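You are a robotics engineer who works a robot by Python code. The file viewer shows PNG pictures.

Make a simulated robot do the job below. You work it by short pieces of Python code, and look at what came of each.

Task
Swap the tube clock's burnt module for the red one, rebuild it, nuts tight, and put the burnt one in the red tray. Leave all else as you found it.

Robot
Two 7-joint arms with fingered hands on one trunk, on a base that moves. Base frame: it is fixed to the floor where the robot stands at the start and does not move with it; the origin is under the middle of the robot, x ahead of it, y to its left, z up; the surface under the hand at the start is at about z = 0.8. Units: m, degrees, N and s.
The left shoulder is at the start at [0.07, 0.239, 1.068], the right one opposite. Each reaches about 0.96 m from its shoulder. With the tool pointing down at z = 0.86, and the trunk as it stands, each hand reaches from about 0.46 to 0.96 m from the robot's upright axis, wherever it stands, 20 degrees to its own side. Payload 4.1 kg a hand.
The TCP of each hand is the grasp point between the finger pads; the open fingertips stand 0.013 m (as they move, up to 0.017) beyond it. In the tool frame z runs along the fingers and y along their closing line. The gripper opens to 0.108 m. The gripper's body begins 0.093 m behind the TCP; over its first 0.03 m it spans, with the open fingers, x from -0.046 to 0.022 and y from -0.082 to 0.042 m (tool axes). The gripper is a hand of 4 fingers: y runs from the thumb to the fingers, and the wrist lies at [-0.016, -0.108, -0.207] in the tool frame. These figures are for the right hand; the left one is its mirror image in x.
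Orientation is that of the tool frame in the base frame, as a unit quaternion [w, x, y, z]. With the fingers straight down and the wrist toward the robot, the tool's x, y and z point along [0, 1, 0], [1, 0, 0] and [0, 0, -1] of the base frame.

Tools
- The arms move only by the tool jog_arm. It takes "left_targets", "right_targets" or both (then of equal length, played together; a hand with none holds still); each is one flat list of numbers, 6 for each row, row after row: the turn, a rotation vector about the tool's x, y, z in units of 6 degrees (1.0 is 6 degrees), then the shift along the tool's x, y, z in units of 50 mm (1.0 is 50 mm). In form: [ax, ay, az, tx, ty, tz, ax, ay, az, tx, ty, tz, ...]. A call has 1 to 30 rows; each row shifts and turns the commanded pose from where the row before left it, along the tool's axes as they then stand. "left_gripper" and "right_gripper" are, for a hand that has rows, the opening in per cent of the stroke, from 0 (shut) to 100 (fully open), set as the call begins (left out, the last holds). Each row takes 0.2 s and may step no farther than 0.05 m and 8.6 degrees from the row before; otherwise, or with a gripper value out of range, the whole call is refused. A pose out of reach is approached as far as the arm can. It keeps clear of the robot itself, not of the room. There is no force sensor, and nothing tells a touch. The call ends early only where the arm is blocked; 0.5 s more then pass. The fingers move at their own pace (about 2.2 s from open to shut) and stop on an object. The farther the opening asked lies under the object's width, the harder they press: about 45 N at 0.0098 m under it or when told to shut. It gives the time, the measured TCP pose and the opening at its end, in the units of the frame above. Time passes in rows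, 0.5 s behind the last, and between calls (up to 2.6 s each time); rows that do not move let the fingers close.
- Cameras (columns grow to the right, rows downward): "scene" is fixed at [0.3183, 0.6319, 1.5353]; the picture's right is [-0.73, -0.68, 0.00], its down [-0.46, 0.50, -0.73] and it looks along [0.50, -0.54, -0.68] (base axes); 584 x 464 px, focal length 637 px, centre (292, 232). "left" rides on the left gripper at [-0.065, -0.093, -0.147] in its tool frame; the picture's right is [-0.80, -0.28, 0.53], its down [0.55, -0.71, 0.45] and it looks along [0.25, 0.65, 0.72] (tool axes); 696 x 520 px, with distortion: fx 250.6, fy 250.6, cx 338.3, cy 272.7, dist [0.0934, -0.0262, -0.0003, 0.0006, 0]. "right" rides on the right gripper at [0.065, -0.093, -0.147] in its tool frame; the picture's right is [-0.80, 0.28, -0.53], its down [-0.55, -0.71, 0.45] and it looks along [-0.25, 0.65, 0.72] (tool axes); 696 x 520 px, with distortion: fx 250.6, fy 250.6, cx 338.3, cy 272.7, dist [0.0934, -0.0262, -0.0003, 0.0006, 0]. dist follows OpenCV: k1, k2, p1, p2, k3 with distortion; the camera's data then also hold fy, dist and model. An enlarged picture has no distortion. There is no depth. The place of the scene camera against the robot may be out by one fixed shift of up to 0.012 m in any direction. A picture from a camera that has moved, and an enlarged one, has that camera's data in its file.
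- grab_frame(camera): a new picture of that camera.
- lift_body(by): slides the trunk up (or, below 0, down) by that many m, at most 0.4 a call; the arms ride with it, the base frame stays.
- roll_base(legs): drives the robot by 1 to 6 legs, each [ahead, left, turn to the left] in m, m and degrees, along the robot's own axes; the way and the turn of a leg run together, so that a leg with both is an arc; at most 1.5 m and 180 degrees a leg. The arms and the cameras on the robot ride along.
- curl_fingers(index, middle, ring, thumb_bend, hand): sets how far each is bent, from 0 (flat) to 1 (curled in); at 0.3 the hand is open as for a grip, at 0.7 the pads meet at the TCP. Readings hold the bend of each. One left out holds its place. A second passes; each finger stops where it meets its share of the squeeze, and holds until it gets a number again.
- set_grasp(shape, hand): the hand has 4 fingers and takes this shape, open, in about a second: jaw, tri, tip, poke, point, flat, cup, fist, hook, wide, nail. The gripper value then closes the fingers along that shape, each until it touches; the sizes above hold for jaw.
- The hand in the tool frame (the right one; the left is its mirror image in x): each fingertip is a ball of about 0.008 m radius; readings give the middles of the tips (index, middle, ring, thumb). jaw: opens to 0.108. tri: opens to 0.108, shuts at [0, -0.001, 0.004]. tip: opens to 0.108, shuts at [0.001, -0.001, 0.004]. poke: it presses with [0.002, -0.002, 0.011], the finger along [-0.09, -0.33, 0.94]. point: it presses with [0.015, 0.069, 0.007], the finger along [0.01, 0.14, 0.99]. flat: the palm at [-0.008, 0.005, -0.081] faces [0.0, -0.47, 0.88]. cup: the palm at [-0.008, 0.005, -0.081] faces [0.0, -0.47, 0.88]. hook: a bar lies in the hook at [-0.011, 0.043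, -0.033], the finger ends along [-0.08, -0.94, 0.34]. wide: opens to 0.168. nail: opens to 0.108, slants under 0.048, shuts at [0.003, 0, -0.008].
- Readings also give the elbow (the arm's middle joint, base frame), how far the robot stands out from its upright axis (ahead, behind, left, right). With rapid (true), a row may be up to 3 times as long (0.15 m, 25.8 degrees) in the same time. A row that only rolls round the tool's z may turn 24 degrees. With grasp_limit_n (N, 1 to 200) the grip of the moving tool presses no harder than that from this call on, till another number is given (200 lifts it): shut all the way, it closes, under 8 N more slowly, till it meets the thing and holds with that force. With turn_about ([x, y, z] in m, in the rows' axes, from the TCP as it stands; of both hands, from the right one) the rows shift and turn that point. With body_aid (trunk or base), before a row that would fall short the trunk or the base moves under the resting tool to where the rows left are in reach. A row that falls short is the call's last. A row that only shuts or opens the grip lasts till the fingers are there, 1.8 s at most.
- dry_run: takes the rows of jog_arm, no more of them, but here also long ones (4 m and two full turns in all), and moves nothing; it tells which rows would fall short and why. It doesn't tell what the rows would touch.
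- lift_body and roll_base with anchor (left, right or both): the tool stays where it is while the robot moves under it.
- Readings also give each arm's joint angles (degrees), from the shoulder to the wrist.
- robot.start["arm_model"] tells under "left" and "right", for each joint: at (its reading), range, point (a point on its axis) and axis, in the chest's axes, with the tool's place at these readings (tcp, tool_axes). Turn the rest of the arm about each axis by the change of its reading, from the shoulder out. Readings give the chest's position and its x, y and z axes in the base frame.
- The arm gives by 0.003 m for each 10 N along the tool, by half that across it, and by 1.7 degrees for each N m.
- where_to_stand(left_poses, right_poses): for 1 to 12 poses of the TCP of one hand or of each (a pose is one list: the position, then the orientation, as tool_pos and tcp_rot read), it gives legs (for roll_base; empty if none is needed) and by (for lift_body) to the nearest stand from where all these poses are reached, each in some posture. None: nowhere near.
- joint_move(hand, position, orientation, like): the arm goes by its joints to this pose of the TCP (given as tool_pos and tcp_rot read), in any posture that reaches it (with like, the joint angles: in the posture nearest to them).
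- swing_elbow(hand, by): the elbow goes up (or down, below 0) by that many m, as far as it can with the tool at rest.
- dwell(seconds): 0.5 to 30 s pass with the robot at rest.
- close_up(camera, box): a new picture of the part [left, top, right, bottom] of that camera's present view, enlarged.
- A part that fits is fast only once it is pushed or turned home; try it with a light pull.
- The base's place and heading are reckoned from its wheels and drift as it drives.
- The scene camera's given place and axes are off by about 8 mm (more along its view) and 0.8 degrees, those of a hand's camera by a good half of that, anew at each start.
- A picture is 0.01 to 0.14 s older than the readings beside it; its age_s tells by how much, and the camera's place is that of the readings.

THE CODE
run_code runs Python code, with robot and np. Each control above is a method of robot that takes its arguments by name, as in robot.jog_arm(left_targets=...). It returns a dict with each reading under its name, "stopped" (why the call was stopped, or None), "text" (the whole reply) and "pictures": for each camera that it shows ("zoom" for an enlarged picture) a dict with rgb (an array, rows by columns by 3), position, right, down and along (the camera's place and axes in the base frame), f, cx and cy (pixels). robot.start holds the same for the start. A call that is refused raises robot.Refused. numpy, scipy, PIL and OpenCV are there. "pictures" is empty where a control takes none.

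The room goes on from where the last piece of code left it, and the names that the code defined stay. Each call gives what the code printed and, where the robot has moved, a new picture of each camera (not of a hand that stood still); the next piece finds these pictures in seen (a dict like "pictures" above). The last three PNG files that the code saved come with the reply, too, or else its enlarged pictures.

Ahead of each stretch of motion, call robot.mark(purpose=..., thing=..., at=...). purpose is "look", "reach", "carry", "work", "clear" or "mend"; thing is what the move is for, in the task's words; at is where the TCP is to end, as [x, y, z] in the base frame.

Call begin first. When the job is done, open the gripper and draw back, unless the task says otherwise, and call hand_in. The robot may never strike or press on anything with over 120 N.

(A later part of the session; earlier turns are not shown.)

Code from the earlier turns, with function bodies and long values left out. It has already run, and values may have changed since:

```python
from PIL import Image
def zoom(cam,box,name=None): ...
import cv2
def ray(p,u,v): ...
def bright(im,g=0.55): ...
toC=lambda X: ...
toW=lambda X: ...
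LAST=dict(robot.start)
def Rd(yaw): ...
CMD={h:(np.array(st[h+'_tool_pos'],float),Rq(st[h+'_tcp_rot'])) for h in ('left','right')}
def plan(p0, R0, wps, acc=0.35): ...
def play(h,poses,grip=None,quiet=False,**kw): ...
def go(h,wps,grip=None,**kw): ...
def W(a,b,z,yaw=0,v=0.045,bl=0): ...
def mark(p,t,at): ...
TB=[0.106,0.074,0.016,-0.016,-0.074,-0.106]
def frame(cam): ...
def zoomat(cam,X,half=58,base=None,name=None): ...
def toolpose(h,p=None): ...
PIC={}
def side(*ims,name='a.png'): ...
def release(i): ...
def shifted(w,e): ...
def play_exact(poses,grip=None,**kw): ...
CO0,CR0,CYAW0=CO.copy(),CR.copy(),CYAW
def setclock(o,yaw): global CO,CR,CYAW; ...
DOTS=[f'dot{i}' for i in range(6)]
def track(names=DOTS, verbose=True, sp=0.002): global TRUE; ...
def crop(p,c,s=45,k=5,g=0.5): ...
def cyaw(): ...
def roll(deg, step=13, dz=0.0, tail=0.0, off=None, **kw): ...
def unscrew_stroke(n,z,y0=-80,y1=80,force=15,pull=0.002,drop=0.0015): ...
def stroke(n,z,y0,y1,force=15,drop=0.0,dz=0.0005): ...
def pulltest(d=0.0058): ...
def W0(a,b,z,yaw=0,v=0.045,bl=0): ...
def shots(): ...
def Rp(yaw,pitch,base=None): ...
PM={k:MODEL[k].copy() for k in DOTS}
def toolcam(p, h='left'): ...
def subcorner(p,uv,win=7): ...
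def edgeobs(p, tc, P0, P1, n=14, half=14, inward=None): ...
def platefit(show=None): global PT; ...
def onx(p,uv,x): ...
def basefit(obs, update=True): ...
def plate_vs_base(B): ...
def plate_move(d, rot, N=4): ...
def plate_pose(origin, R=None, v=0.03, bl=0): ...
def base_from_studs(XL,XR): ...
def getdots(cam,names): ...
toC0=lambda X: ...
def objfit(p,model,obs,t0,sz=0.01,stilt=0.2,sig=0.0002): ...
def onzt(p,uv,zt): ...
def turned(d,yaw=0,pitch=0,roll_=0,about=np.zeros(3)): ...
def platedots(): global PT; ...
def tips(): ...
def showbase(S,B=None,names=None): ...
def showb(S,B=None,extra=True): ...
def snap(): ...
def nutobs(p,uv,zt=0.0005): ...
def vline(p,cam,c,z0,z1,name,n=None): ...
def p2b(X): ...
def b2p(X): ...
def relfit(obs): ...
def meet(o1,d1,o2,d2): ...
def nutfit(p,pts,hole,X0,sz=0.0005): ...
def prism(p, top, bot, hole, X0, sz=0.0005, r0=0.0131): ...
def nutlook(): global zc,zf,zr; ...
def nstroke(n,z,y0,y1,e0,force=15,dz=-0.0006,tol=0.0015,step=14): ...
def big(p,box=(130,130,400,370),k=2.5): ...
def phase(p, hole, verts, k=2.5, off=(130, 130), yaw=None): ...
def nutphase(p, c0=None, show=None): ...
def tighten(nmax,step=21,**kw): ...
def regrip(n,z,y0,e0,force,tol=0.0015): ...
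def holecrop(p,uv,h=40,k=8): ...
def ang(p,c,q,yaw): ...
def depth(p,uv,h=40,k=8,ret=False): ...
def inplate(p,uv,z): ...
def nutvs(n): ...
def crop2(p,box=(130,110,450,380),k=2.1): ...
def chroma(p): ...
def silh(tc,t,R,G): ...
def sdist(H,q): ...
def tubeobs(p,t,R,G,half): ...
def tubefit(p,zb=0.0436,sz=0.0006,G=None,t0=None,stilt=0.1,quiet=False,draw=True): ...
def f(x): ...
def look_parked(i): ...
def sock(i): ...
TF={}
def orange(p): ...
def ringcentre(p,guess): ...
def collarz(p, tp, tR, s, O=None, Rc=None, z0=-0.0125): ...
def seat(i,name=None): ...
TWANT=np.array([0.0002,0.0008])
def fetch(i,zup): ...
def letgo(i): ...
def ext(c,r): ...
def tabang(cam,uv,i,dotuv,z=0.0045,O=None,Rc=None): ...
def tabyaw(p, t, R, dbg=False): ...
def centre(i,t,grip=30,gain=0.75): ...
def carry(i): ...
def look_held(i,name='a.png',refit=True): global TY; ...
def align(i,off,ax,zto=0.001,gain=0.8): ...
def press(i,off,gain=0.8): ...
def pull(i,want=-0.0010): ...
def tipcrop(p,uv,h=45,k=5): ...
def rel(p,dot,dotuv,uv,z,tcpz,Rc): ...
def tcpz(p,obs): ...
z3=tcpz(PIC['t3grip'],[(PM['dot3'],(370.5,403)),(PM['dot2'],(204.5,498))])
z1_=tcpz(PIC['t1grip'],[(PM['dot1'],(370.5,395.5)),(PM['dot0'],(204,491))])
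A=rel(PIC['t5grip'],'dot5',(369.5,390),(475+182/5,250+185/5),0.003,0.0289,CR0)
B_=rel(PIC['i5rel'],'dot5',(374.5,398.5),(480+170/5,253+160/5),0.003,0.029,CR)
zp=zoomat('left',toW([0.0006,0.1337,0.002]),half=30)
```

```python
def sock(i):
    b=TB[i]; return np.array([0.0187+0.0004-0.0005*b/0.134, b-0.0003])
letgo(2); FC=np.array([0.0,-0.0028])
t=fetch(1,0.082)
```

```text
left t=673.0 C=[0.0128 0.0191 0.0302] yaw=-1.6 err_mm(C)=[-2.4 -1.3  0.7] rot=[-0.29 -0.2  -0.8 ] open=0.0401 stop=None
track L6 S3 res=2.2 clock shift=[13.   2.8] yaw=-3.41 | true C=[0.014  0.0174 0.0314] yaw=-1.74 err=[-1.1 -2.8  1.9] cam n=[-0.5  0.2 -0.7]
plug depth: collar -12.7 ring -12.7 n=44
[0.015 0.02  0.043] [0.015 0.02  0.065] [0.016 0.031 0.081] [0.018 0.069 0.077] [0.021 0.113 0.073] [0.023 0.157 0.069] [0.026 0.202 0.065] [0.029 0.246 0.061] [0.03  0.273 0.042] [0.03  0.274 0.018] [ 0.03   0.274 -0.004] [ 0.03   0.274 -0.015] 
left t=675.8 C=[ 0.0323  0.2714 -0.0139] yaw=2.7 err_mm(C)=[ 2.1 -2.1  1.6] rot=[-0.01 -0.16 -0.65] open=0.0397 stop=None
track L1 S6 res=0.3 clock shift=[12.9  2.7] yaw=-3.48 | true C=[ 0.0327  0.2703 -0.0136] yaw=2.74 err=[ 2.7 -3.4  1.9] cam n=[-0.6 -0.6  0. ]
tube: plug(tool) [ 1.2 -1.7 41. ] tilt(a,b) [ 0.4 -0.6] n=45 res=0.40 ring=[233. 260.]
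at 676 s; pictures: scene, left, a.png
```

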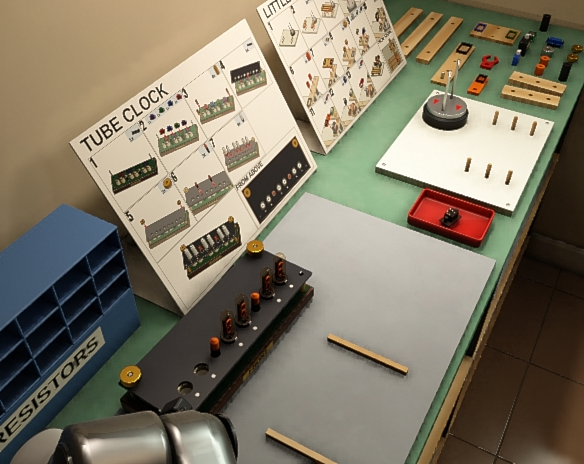

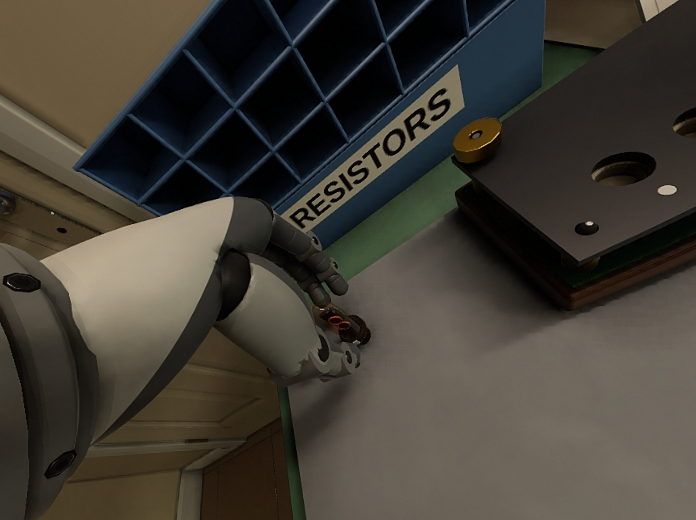

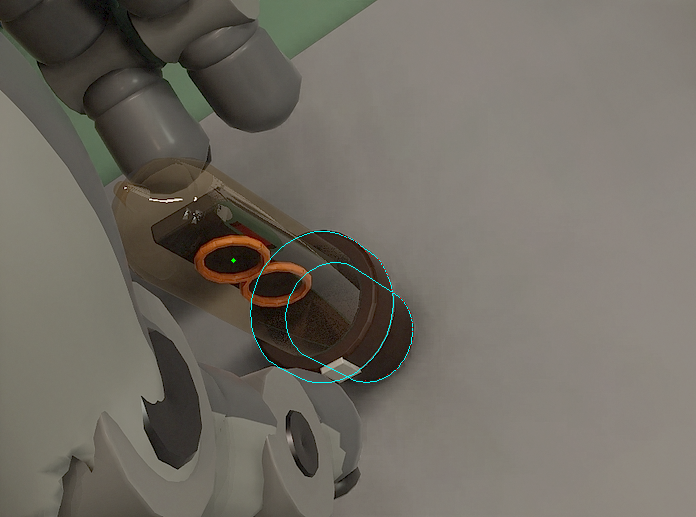

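```python
t=centre(1,t)
assert np.abs(t[:2]-TWANT).max()<0.002
EH=np.array([0.0005,-0.0028,0.0])
off,ax,e=carry(1)
```

```text
left t=676.5 C=[ 0.0298  0.2716 -0.0143] yaw=2.9 err_mm(C)=[ 1.7 -2.7  0.7] rot=[ 0.08 -0.09 -0.56] open=0.0344 stop=None
track L1 S6 res=0.3 clock shift=[12.9  2.7] yaw=-3.47 | true C=[ 0.0299  0.2717 -0.0127] yaw=2.90 err=[ 1.8 -2.5  2.3] cam n=[-0.6  0.1 -0.4]
tube: plug(tool) [ 0.5  0.6 41.9] tilt(a,b) [ 0.2 -0.3] n=46 res=0.33 ring=[234. 245.]
left t=677.8 C=[ 0.0302  0.2724 -0.0131] yaw=2.8 err_mm(C)=[ 2.1 -1.8  1.9] rot=[ 0.08 -0.09 -0.65] open=0.0087 stop=None
tube: plug(tool) [ 0.3  0.1 41.9] tilt(a,b) [0.4 0.2] n=46 res=0.36 ring=[236. 244.]
tab in hand -2.5999999999999996
left t=680.3 C=[0.0168 0.0747 0.0492] yaw=2.7 err_mm(C)=[-0.8 -1.8  2.3] rot=[ 0.03 -0.04 -0.4 ] open=0.0073 stop=None
track L6 S4 res=0.4 clock shift=[12.9  2.7] yaw=-3.44 | true C=[0.0174 0.0747 0.05  ] yaw=2.55 err=[-0.2 -1.8  3.1] cam n=[-0.4 -0.5  0.1]
tube: plug(tool) [-0.4 -0.1 41.8] tilt(a,b) [-0.2  1.8] n=38 res=0.38 ring=[235. 238.]
plug - socket mm [-0.9  0.3  8.2] lean (a,b) deg [1.  0.6] tab yaw -3.8
at 680 s; pictures: scene, left, a.png
```

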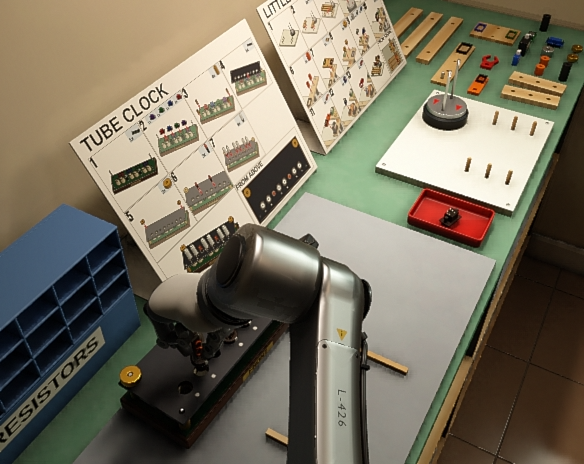

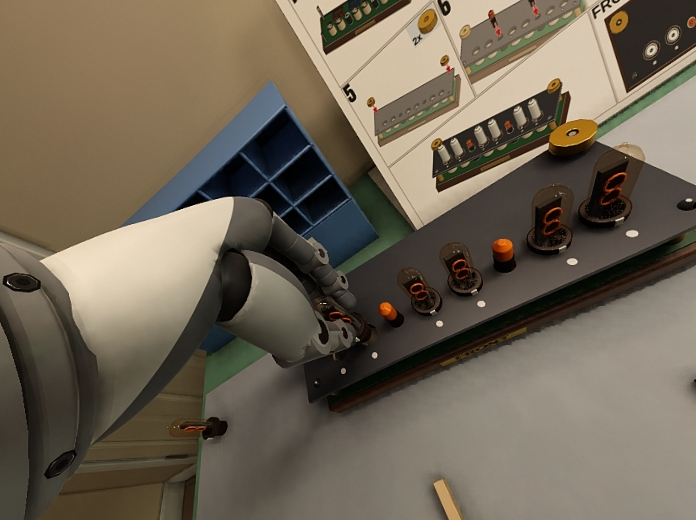

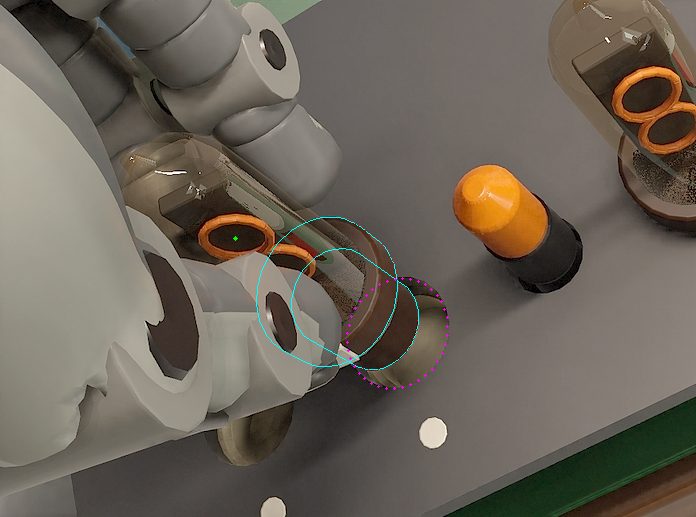

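```python
def press(i,off,gain=0.8,extra=0.0):
    p,R=CMD['left']; d=CR@np.array([-off[0],-off[1],0])*gain; tgt=p+d; tgt[2]=TRUE[0][2]-off[2]-0.0125-0.0058-extra
    mark('work',f'tube {i+1}',tgt); go('left',[(p+d+[0,0,-max(0.001,off[2]-0.001)],R,0.003,0.001),(tgt,R,0.004)]); return seat(i)
off,ax,e=align(1,off,ax,zto=0.002,gain=0.9); efree=e[2]
assert np.abs(off[:2]).max()<0.0013
e,pa,za_=press(1,off,gain=0.6,extra=max(0,efree-0.0012))
side(pa)
assert za_[0]<-0.0113 and e[2]>efree+0.0015
e,pb,zb_=pull(1,want=min(-0.0003,max(-0.0014,efree-0.0028))); side(pa,pb)
print('rise',(zb_[0]-za_[0])*1e3,(zb_[1]-za_[1])*1e3)
```

```text
left t=681.4 C=[0.0177 0.0741 0.042 ] yaw=6.2 err_mm(C)=[ 0.  -1.5  1.4] rot=[-0.08 -0.04 -0.69] open=0.0075 stop=None
track L6 S4 res=0.3 clock shift=[12.9  2.7] yaw=-3.47 | true C=[0.018  0.0726 0.0423] yaw=6.13 err=[ 0.3 -3.1  1.7] cam n=[ 0.2  0.7 -0.5]
tube: plug(tool) [-0.7 -0.4 41.8] tilt(a,b) [-0.8  2.2] n=44 res=0.38 ring=[234. 238.]
plug - socket mm [ 0.4 -1.1  0.5] lean (a,b) deg [-0.1 -0.1] tab yaw -0.2
left t=682.9 C=[0.0173 0.0736 0.0282] yaw=6.2 err_mm(C)=[-0.1 -2.7  5.2] rot=[ 0.   -0.12 -0.69] open=0.0082 stop=None
track L6 S3 res=0.7 clock shift=[13.   2.7] yaw=-3.35 | true C=[0.0179 0.0734 0.0286] yaw=6.05 err=[ 0.5 -2.9  5.6] cam n=[-0.2  0.2 -1.2]
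plug depth: collar -12.8 ring -12.8 n=46
left t=684.0 C=[0.0176 0.075  0.0283] yaw=5.9 err_mm(C)=[ 0.1 -1.3 -2. ] rot=[ 0.09  0.12 -0.85] open=0.0072 stop=None
track L6 S3 res=0.5 clock shift=[12.9  2.7] yaw=-3.40 | true C=[0.0182 0.0734 0.0294] yaw=6.12 err=[ 0.7 -2.9 -1. ] cam n=[ 0.4 -1.9 -0.9]
plug depth: collar -12.8 ring -12.8 n=46
rise 0.0027466173347871076 0.0032281581285042993
at 684 s; pictures: scene, left, a.png
```

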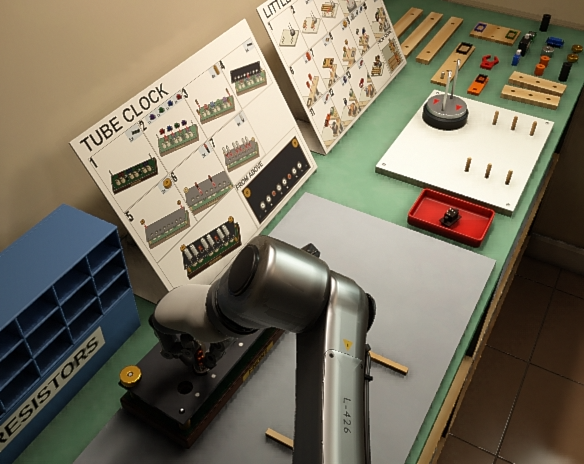

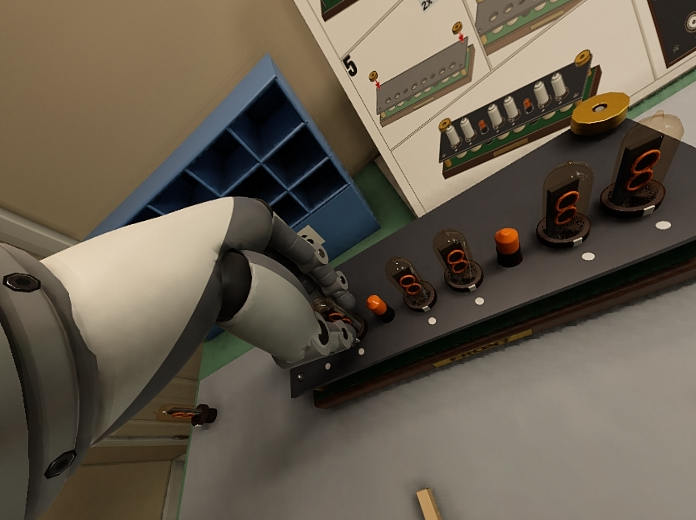

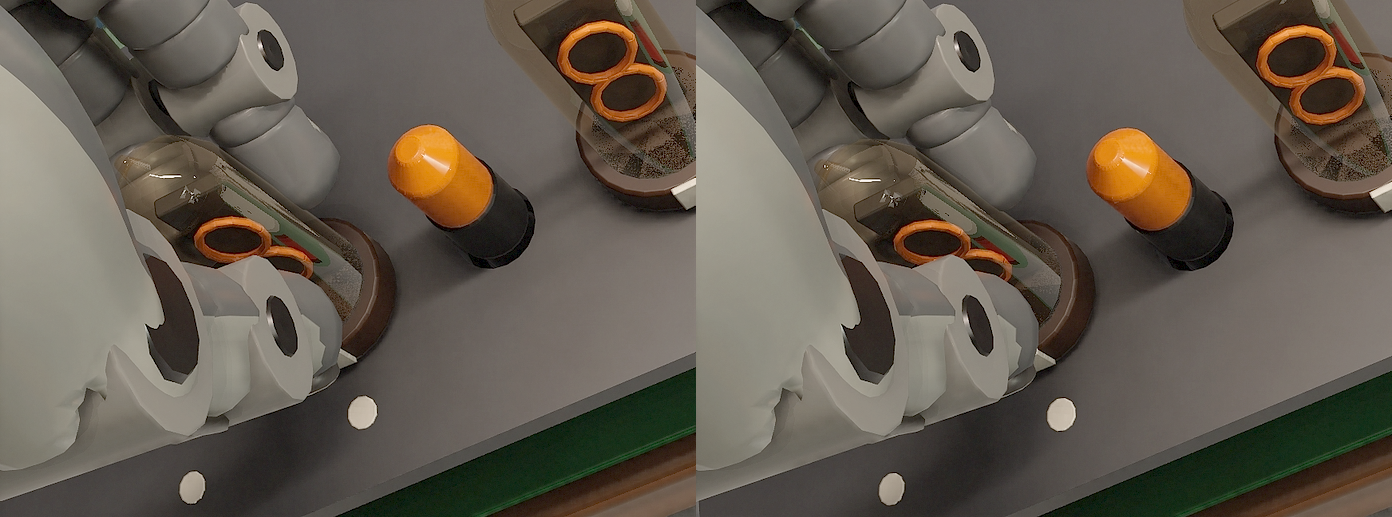

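```python
PIC['l1now']=pb; L1Z=toC(TRUE[0])[2]; L1R=CR.copy()
Image.fromarray(tipcrop(pb,(418,158))).save('b.png')
letgo(1); FC=np.array([0.0006,-0.004])
t=fetch(0,0.082)
```

```text
left t=685.5 C=[0.0169 0.0732 0.0303] yaw=6.0 err_mm(C)=[-0.6 -3.  -0. ] rot=[-0.07 -0.04 -0.85] open=0.0379 stop=None
track L5 S3 res=1.9 clock shift=[12.8  2.7] yaw=-3.47 | true C=[0.0178 0.0726 0.0319] yaw=6.13 err=[ 0.4 -3.7  1.5] cam n=[-0.3 -0.9  0.7]
plug depth: collar -12.6 ring -12.7 n=46
[0.017 0.076 0.045] [0.017 0.076 0.069] [0.018 0.095 0.08 ] [0.019 0.139 0.076] [0.021 0.186 0.071] [0.023 0.233 0.067] [0.024 0.28  0.062] [0.025 0.317 0.048] [0.025 0.32  0.021] [ 0.025  0.32  -0.003] [ 0.025  0.32  -0.015] 
left t=688.2 C=[ 0.0254  0.3192 -0.016 ] yaw=2.9 err_mm(C)=[-0.  -0.8 -0.5] rot=[-0.16  0.01 -0.49] open=0.0383 stop=None
track L0 S6 res=0.2 clock shift=[12.8  2.7] yaw=-3.46 | true C=[ 0.0275  0.318  -0.0137] yaw=2.96 err=[ 1.9 -1.9  1.8] cam n=[0. 0. 0.]
tube: plug(tool) [ 2.1  1.3 40.9] tilt(a,b) [ 0.6 -0.1] n=44 res=0.35 ring=[222. 243.]
at 688 s; pictures: scene, left, b.png, a.png
```

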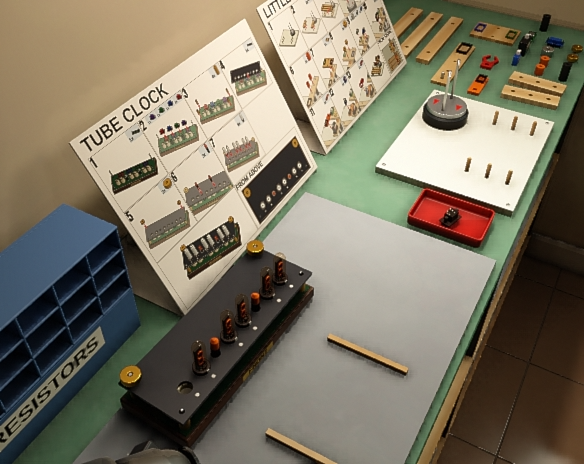

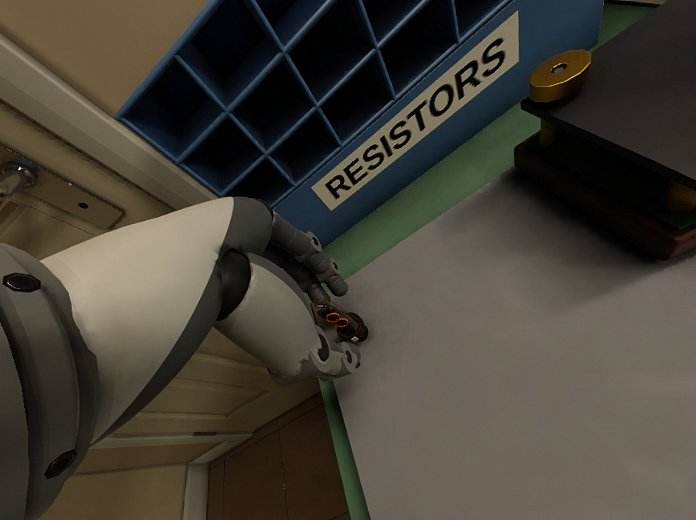

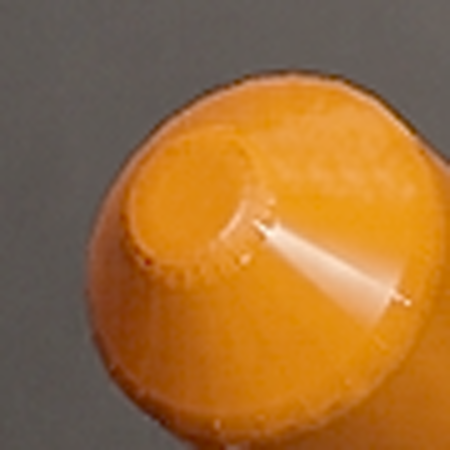

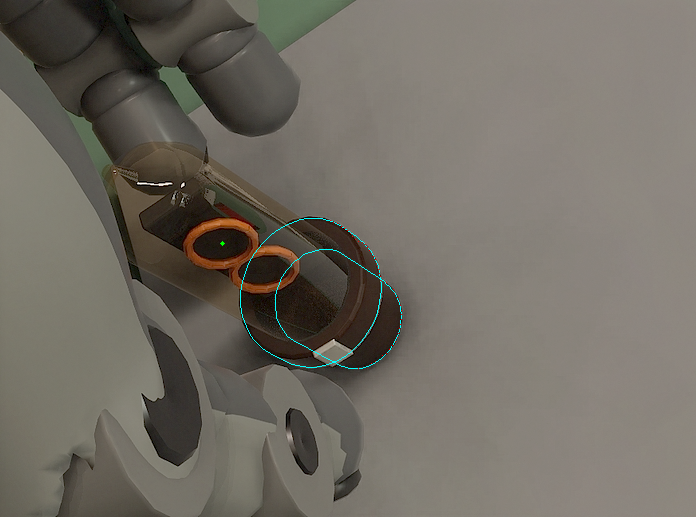

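```python
print('lamp1 now',rel(PIC['l1now'],'dot1',(365.5,414),(373+188/5,113+197/5),0.0293,L1Z,L1R),'then [18.79 44.91]')
t=centre(0,t)
assert np.abs(t[:2]-TWANT).max()<0.002
EH=np.array([0.0002,-0.0028,0.0015])
off,ax,e=carry(0)
```

```text
lamp1 now [18.96 44.7 ] then [18.79 44.91]
left t=688.9 C=[ 0.0276  0.3198 -0.0142] yaw=2.9 err_mm(C)=[ 1.8 -1.6  0.8] rot=[-0.09 -0.08 -0.49] open=0.032 stop=None
track L0 S6 res=0.2 clock shift=[12.8  2.7] yaw=-3.46 | true C=[ 0.0277  0.3208 -0.013 ] yaw=3.02 err=[ 1.8 -0.6  2. ] cam n=[0. 0. 0.]
tube: plug(tool) [ 1.5  0.5 41.6] tilt(a,b) [ 0.7 -0. ] n=43 res=0.25 ring=[230. 246.]
left t=690.2 C=[ 0.0276  0.3199 -0.0145] yaw=2.9 err_mm(C)=[ 1.8 -1.5  0.5] rot=[-0.09 -0.08 -0.49] open=0.0098 stop=None
tube: plug(tool) [ 0.9  0.2 41.7] tilt(a,b) [0.2 1.9] n=47 res=0.49 ring=[228. 239.]
tab in hand 3.6500000000000004
left t=692.9 C=[0.0163 0.1055 0.0449] yaw=-3.6 err_mm(C)=[-0.1 -2.3 -0.2] rot=[ 0.07 -0.14 -0.43] open=0.0083 stop=None
track L6 S2 res=0.5 clock shift=[12.9  2.6] yaw=-3.44 | true C=[0.0166 0.1057 0.046 ] yaw=-3.77 err=[ 0.1 -2.2  0.8] cam n=[ 0.5 -0.  -0.5]
tube: plug(tool) [ 1.2 -0.  41.6] tilt(a,b) [0.6 2.7] n=37 res=0.41 ring=[227. 236.]
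plug - socket mm [-0.1  1.   4.4] lean (a,b) deg [-0.  -0.5] tab yaw 2.4
at 693 s; pictures: scene, left, a.png
```

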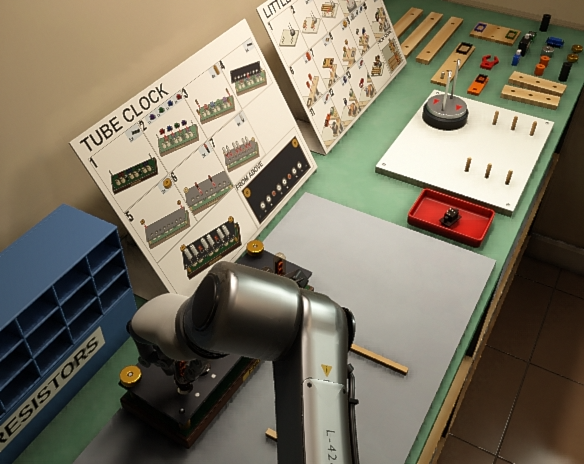

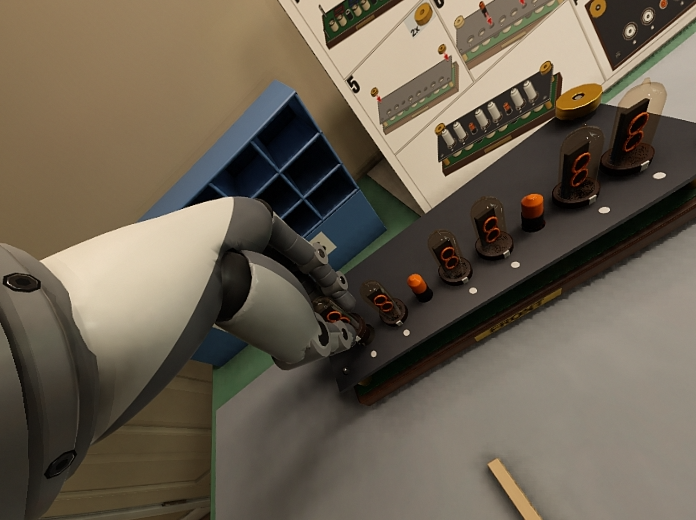

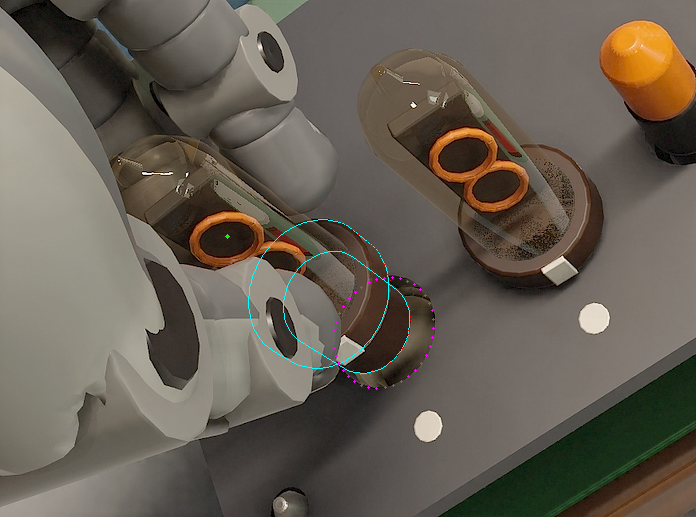

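```python
efree=e[2]
w=turned([-off[0]*0.6,-off[1]*0.6,0.001-off[2]],yaw=-2.0,about=TF[0][0]); tgt=w[0].copy(); tgt[2]=TRUE[0][2]-off[2]-0.0125-0.006
mark('work','tube 1',tgt); go('left',[w+(0.003,0.001),(tgt,w[1],0.004)]); e,pa,za_=seat(0)
side(pa)
assert za_[0]<-0.0113 and e[2]>efree+0.0015
e,pb,zb_=pull(0,want=-0.0011); side(pa,pb)
print('rise',(zb_[0]-za_[0])*1e3,(zb_[1]-za_[1])*1e3)
```

```text
left t=695.2 C=[0.0173 0.1062 0.0259] yaw=-5.9 err_mm(C)=[ 0.8 -1.2  2.8] rot=[ 0.14  0.01 -0.7 ] open=0.008 stop=None
track L6 S3 res=0.7 clock shift=[13.   2.6] yaw=-3.40 | true C=[0.0176 0.1047 0.0277] yaw=-5.93 err=[ 1.1 -2.7  4.6] cam n=[ 0.  -0.6 -1.5]
plug depth: collar -12.8 ring -12.9 n=44
left t=696.3 C=[0.0164 0.1059 0.0267] yaw=-5.9 err_mm(C)=[-0.  -1.4 -2.6] rot=[ 0.09  0.26 -0.7 ] open=0.0076 stop=None
track L6 S2 res=0.3 clock shift=[12.9  2.6] yaw=-3.37 | true C=[0.0172 0.1046 0.0283] yaw=-5.92 err=[ 0.6 -2.7 -1.1] cam n=[0.5 0.1 0.1]
plug depth: collar -12.9 ring -13.0 n=44
rise -0.0903052996469901 -0.05943156843597926
at 696 s; pictures: scene, left, a.png
```

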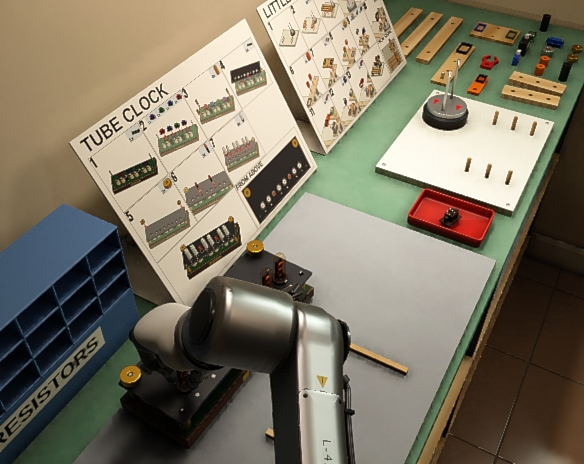

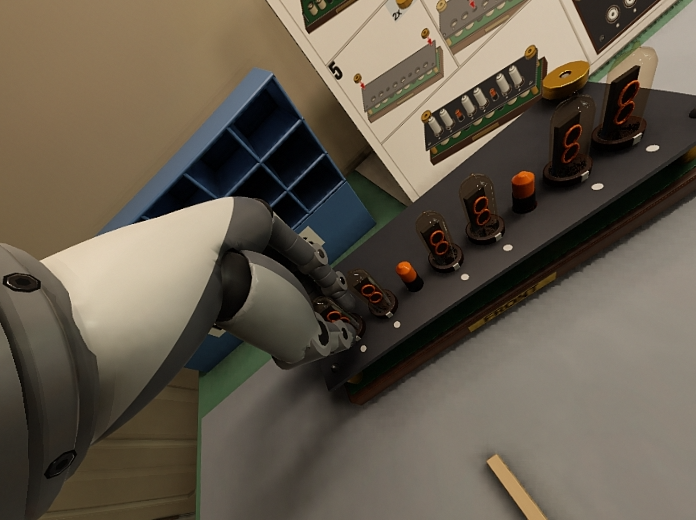

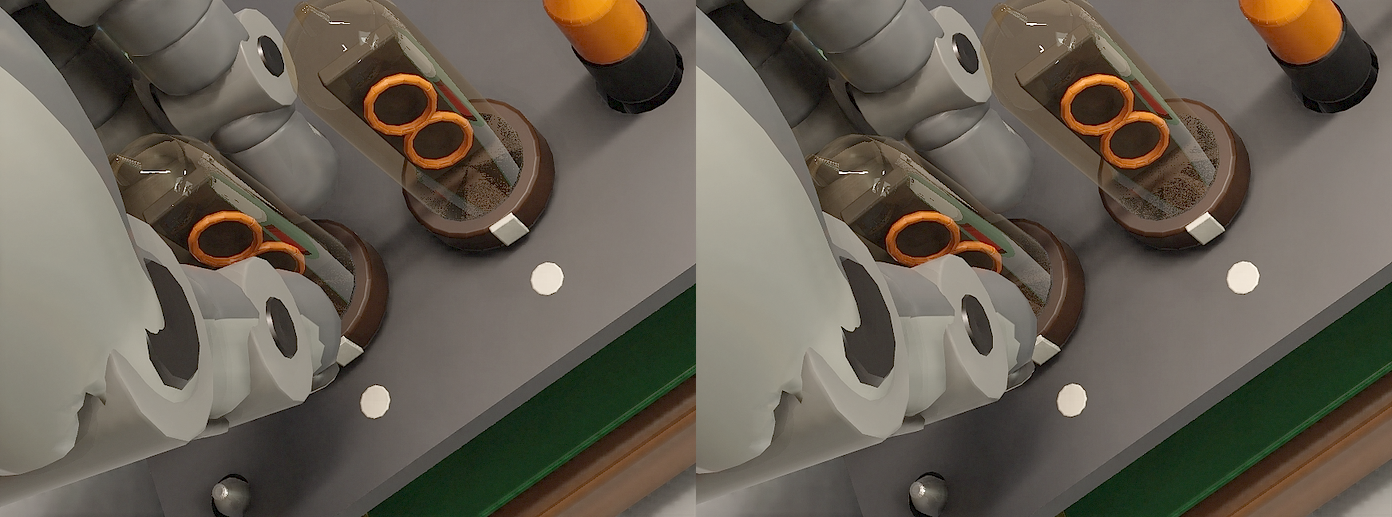

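```python
letgo(0)
p,R=CMD['left']; end=W(-0.15,0.16,0.16,0,0.04)
mark('clear','tube clock',end[0])
a=p.copy(); a[2]=CO[2]+0.10
play('left',plan(p,R,[(a,Rd(np.degrees(CYAW)),0.025,0.015),end]),grip=100)
track(names=DOTS)
zs=zoomat('scene',toW([0.04,0.0,0.01]),half=125,name='a.png')
zt=zoom('scene',[395,170,505,257],'b.png')
zl=zoomat('left',toW([0.03,0.0,0.0]),half=150,name='c.png')
```

```text
left t=697.8 C=[0.0165 0.1048 0.0299] yaw=-5.9 err_mm(C)=[-0.1 -2.5  0.6] rot=[ 0.09  0.26 -0.7 ] open=0.0374 stop=None
track L6 S0 res=0.2 clock shift=[12.8  2.4] yaw=-3.38 | true C=[0.0163 0.1041 0.031 ] yaw=-5.91 err=[-0.3 -3.5  1.6] cam n=[ 0.   0.  -0.7]
plug depth: collar -12.8 ring -13.0 n=44
left t=700.2 C=[-0.15   0.159  0.162] yaw=-0.6 err_mm(C)=[-0. -1.  2.] rot=[-0.09 -0.07 -0.58] open=0.1054 stop=None
track L6 S3 res=0.4 clock shift=[12.8  2.7] yaw=-3.45 | true C=[-0.149   0.1578  0.1631] yaw=-0.67 err=[ 1.2 -1.7  3.1] cam n=[ 0.7  0.  -0.9]
at 700 s; pictures: scene, left, a.png, b.png, c.png
```

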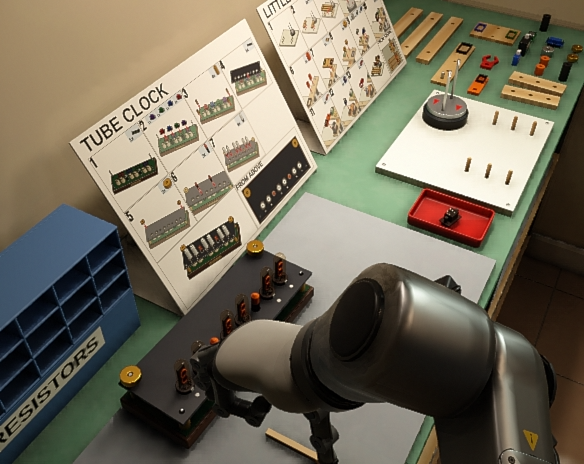

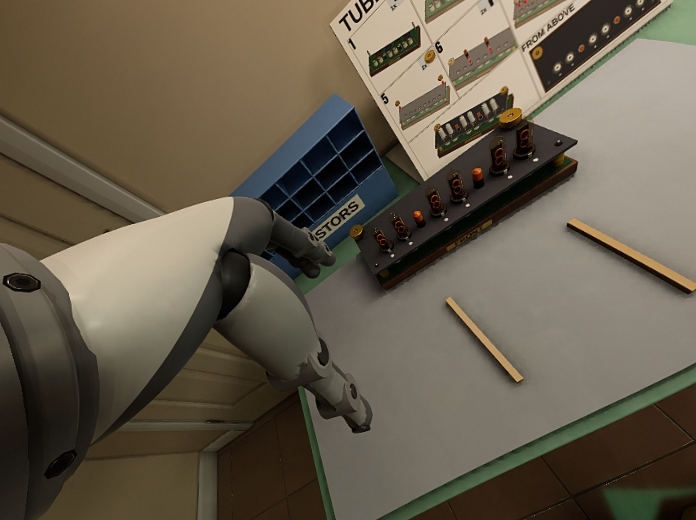

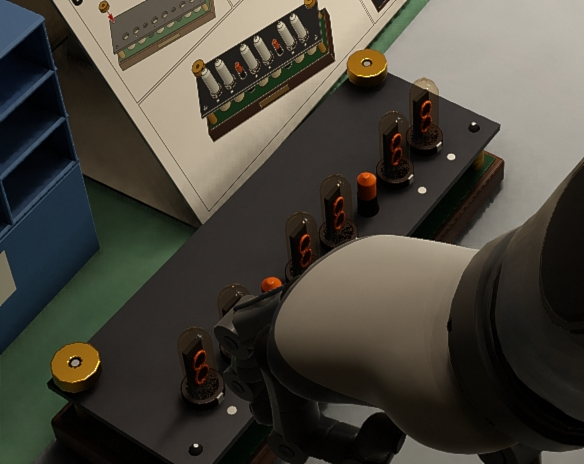

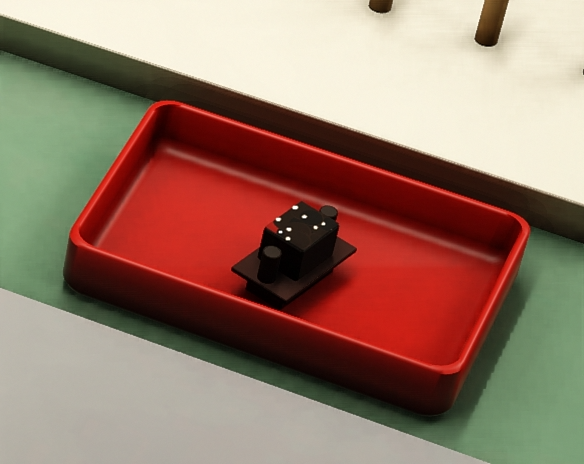

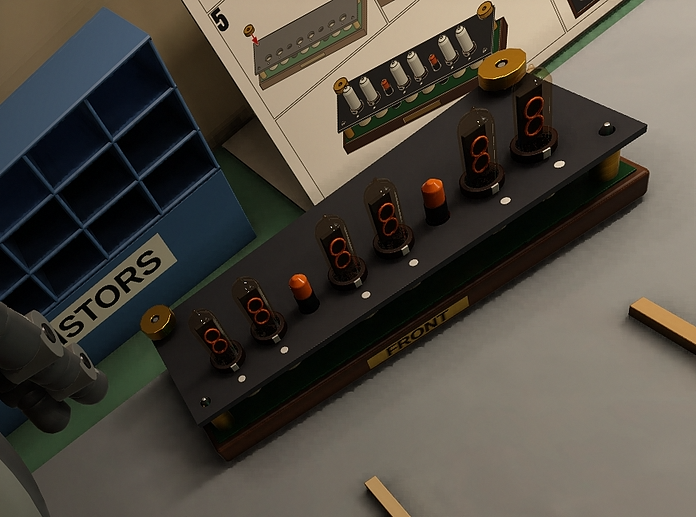

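```python
st=robot.start['pictures']; sc=frame('scene')
Image.fromarray(np.hstack([np.asarray(st['scene']['rgb']),np.asarray(sc['rgb'])])).save('a.png')
a=zoomat('left',toW([0.0187,0.06,0.02]),half=58); b=zoomat('left',toW([0.0187,-0.06,0.02]),half=70); side(a,b,name='b.png')
r1=zoomat('right',toW([0.04,-0.09,0.01]),half=50); r2=zoomat('left',toW([0.06,0.1,-0.01]),half=45); side(r1,r2,name='c.png')
print('clock moved mm',((CO-CO0)*1e3).round(1),'deg',round(np.degrees(CYAW-CYAW0),1),'opening',LAST['left_opening'],LAST['right_opening'])
```

```text
clock moved mm [11.8  5.8  0. ] deg -3.4 opening 0.1054 0.1073
at 700 s; pictures: a.png, b.png, c.png
```

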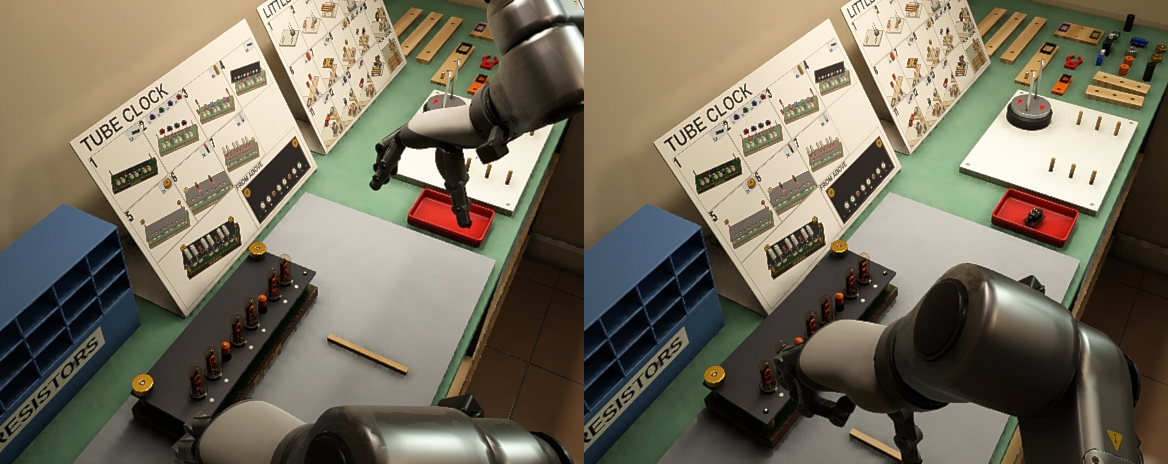

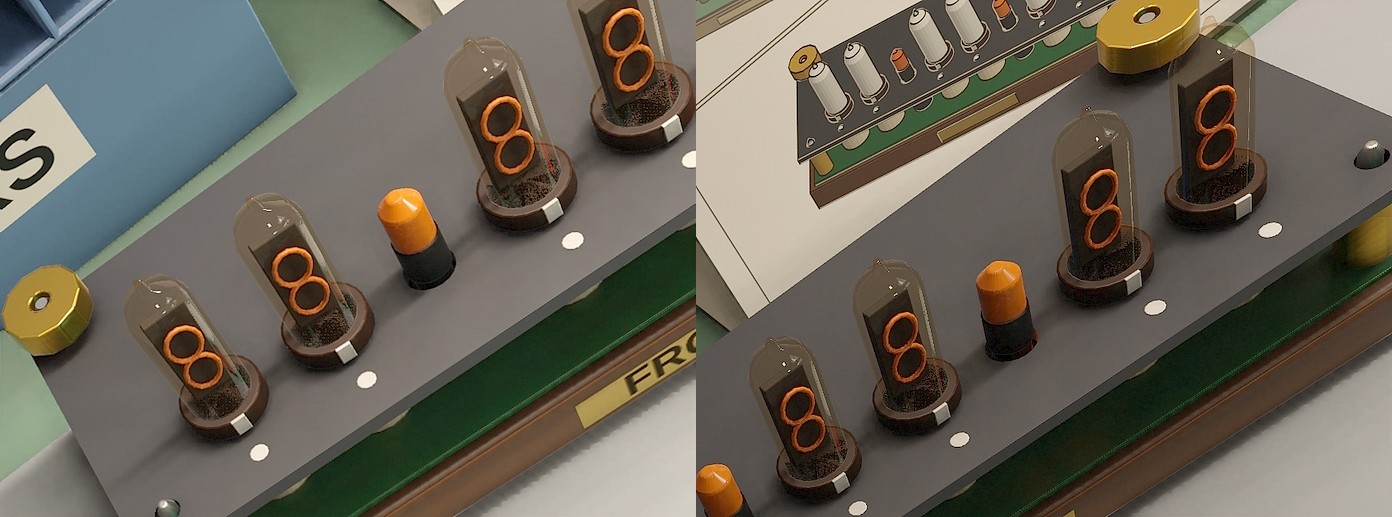

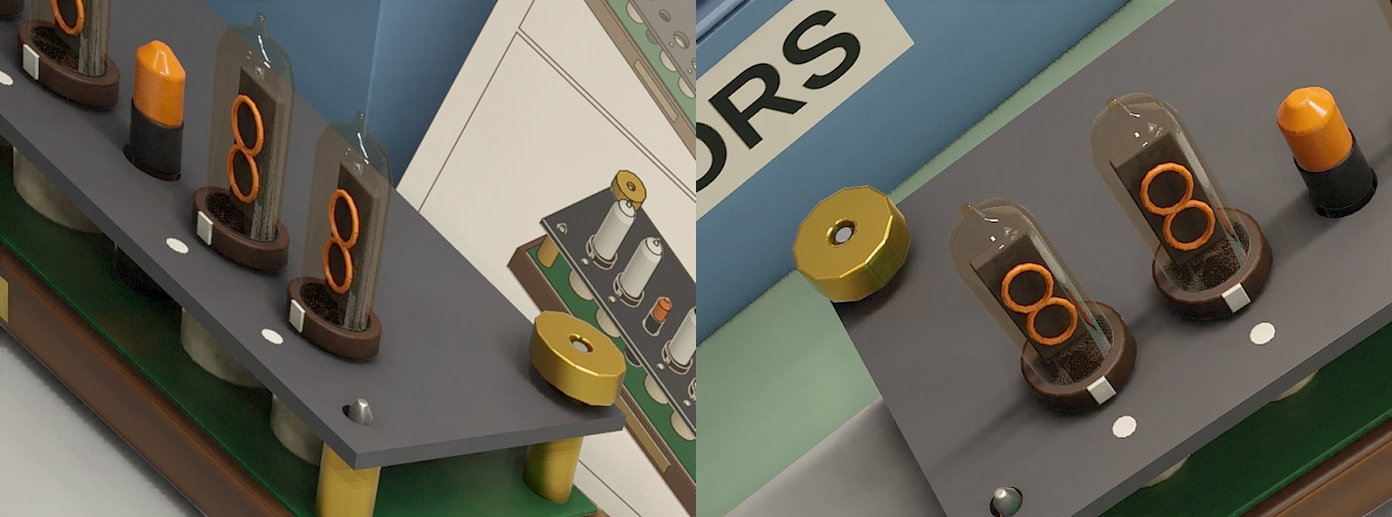

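Request:
hand_in()

```text
Handed in.
```

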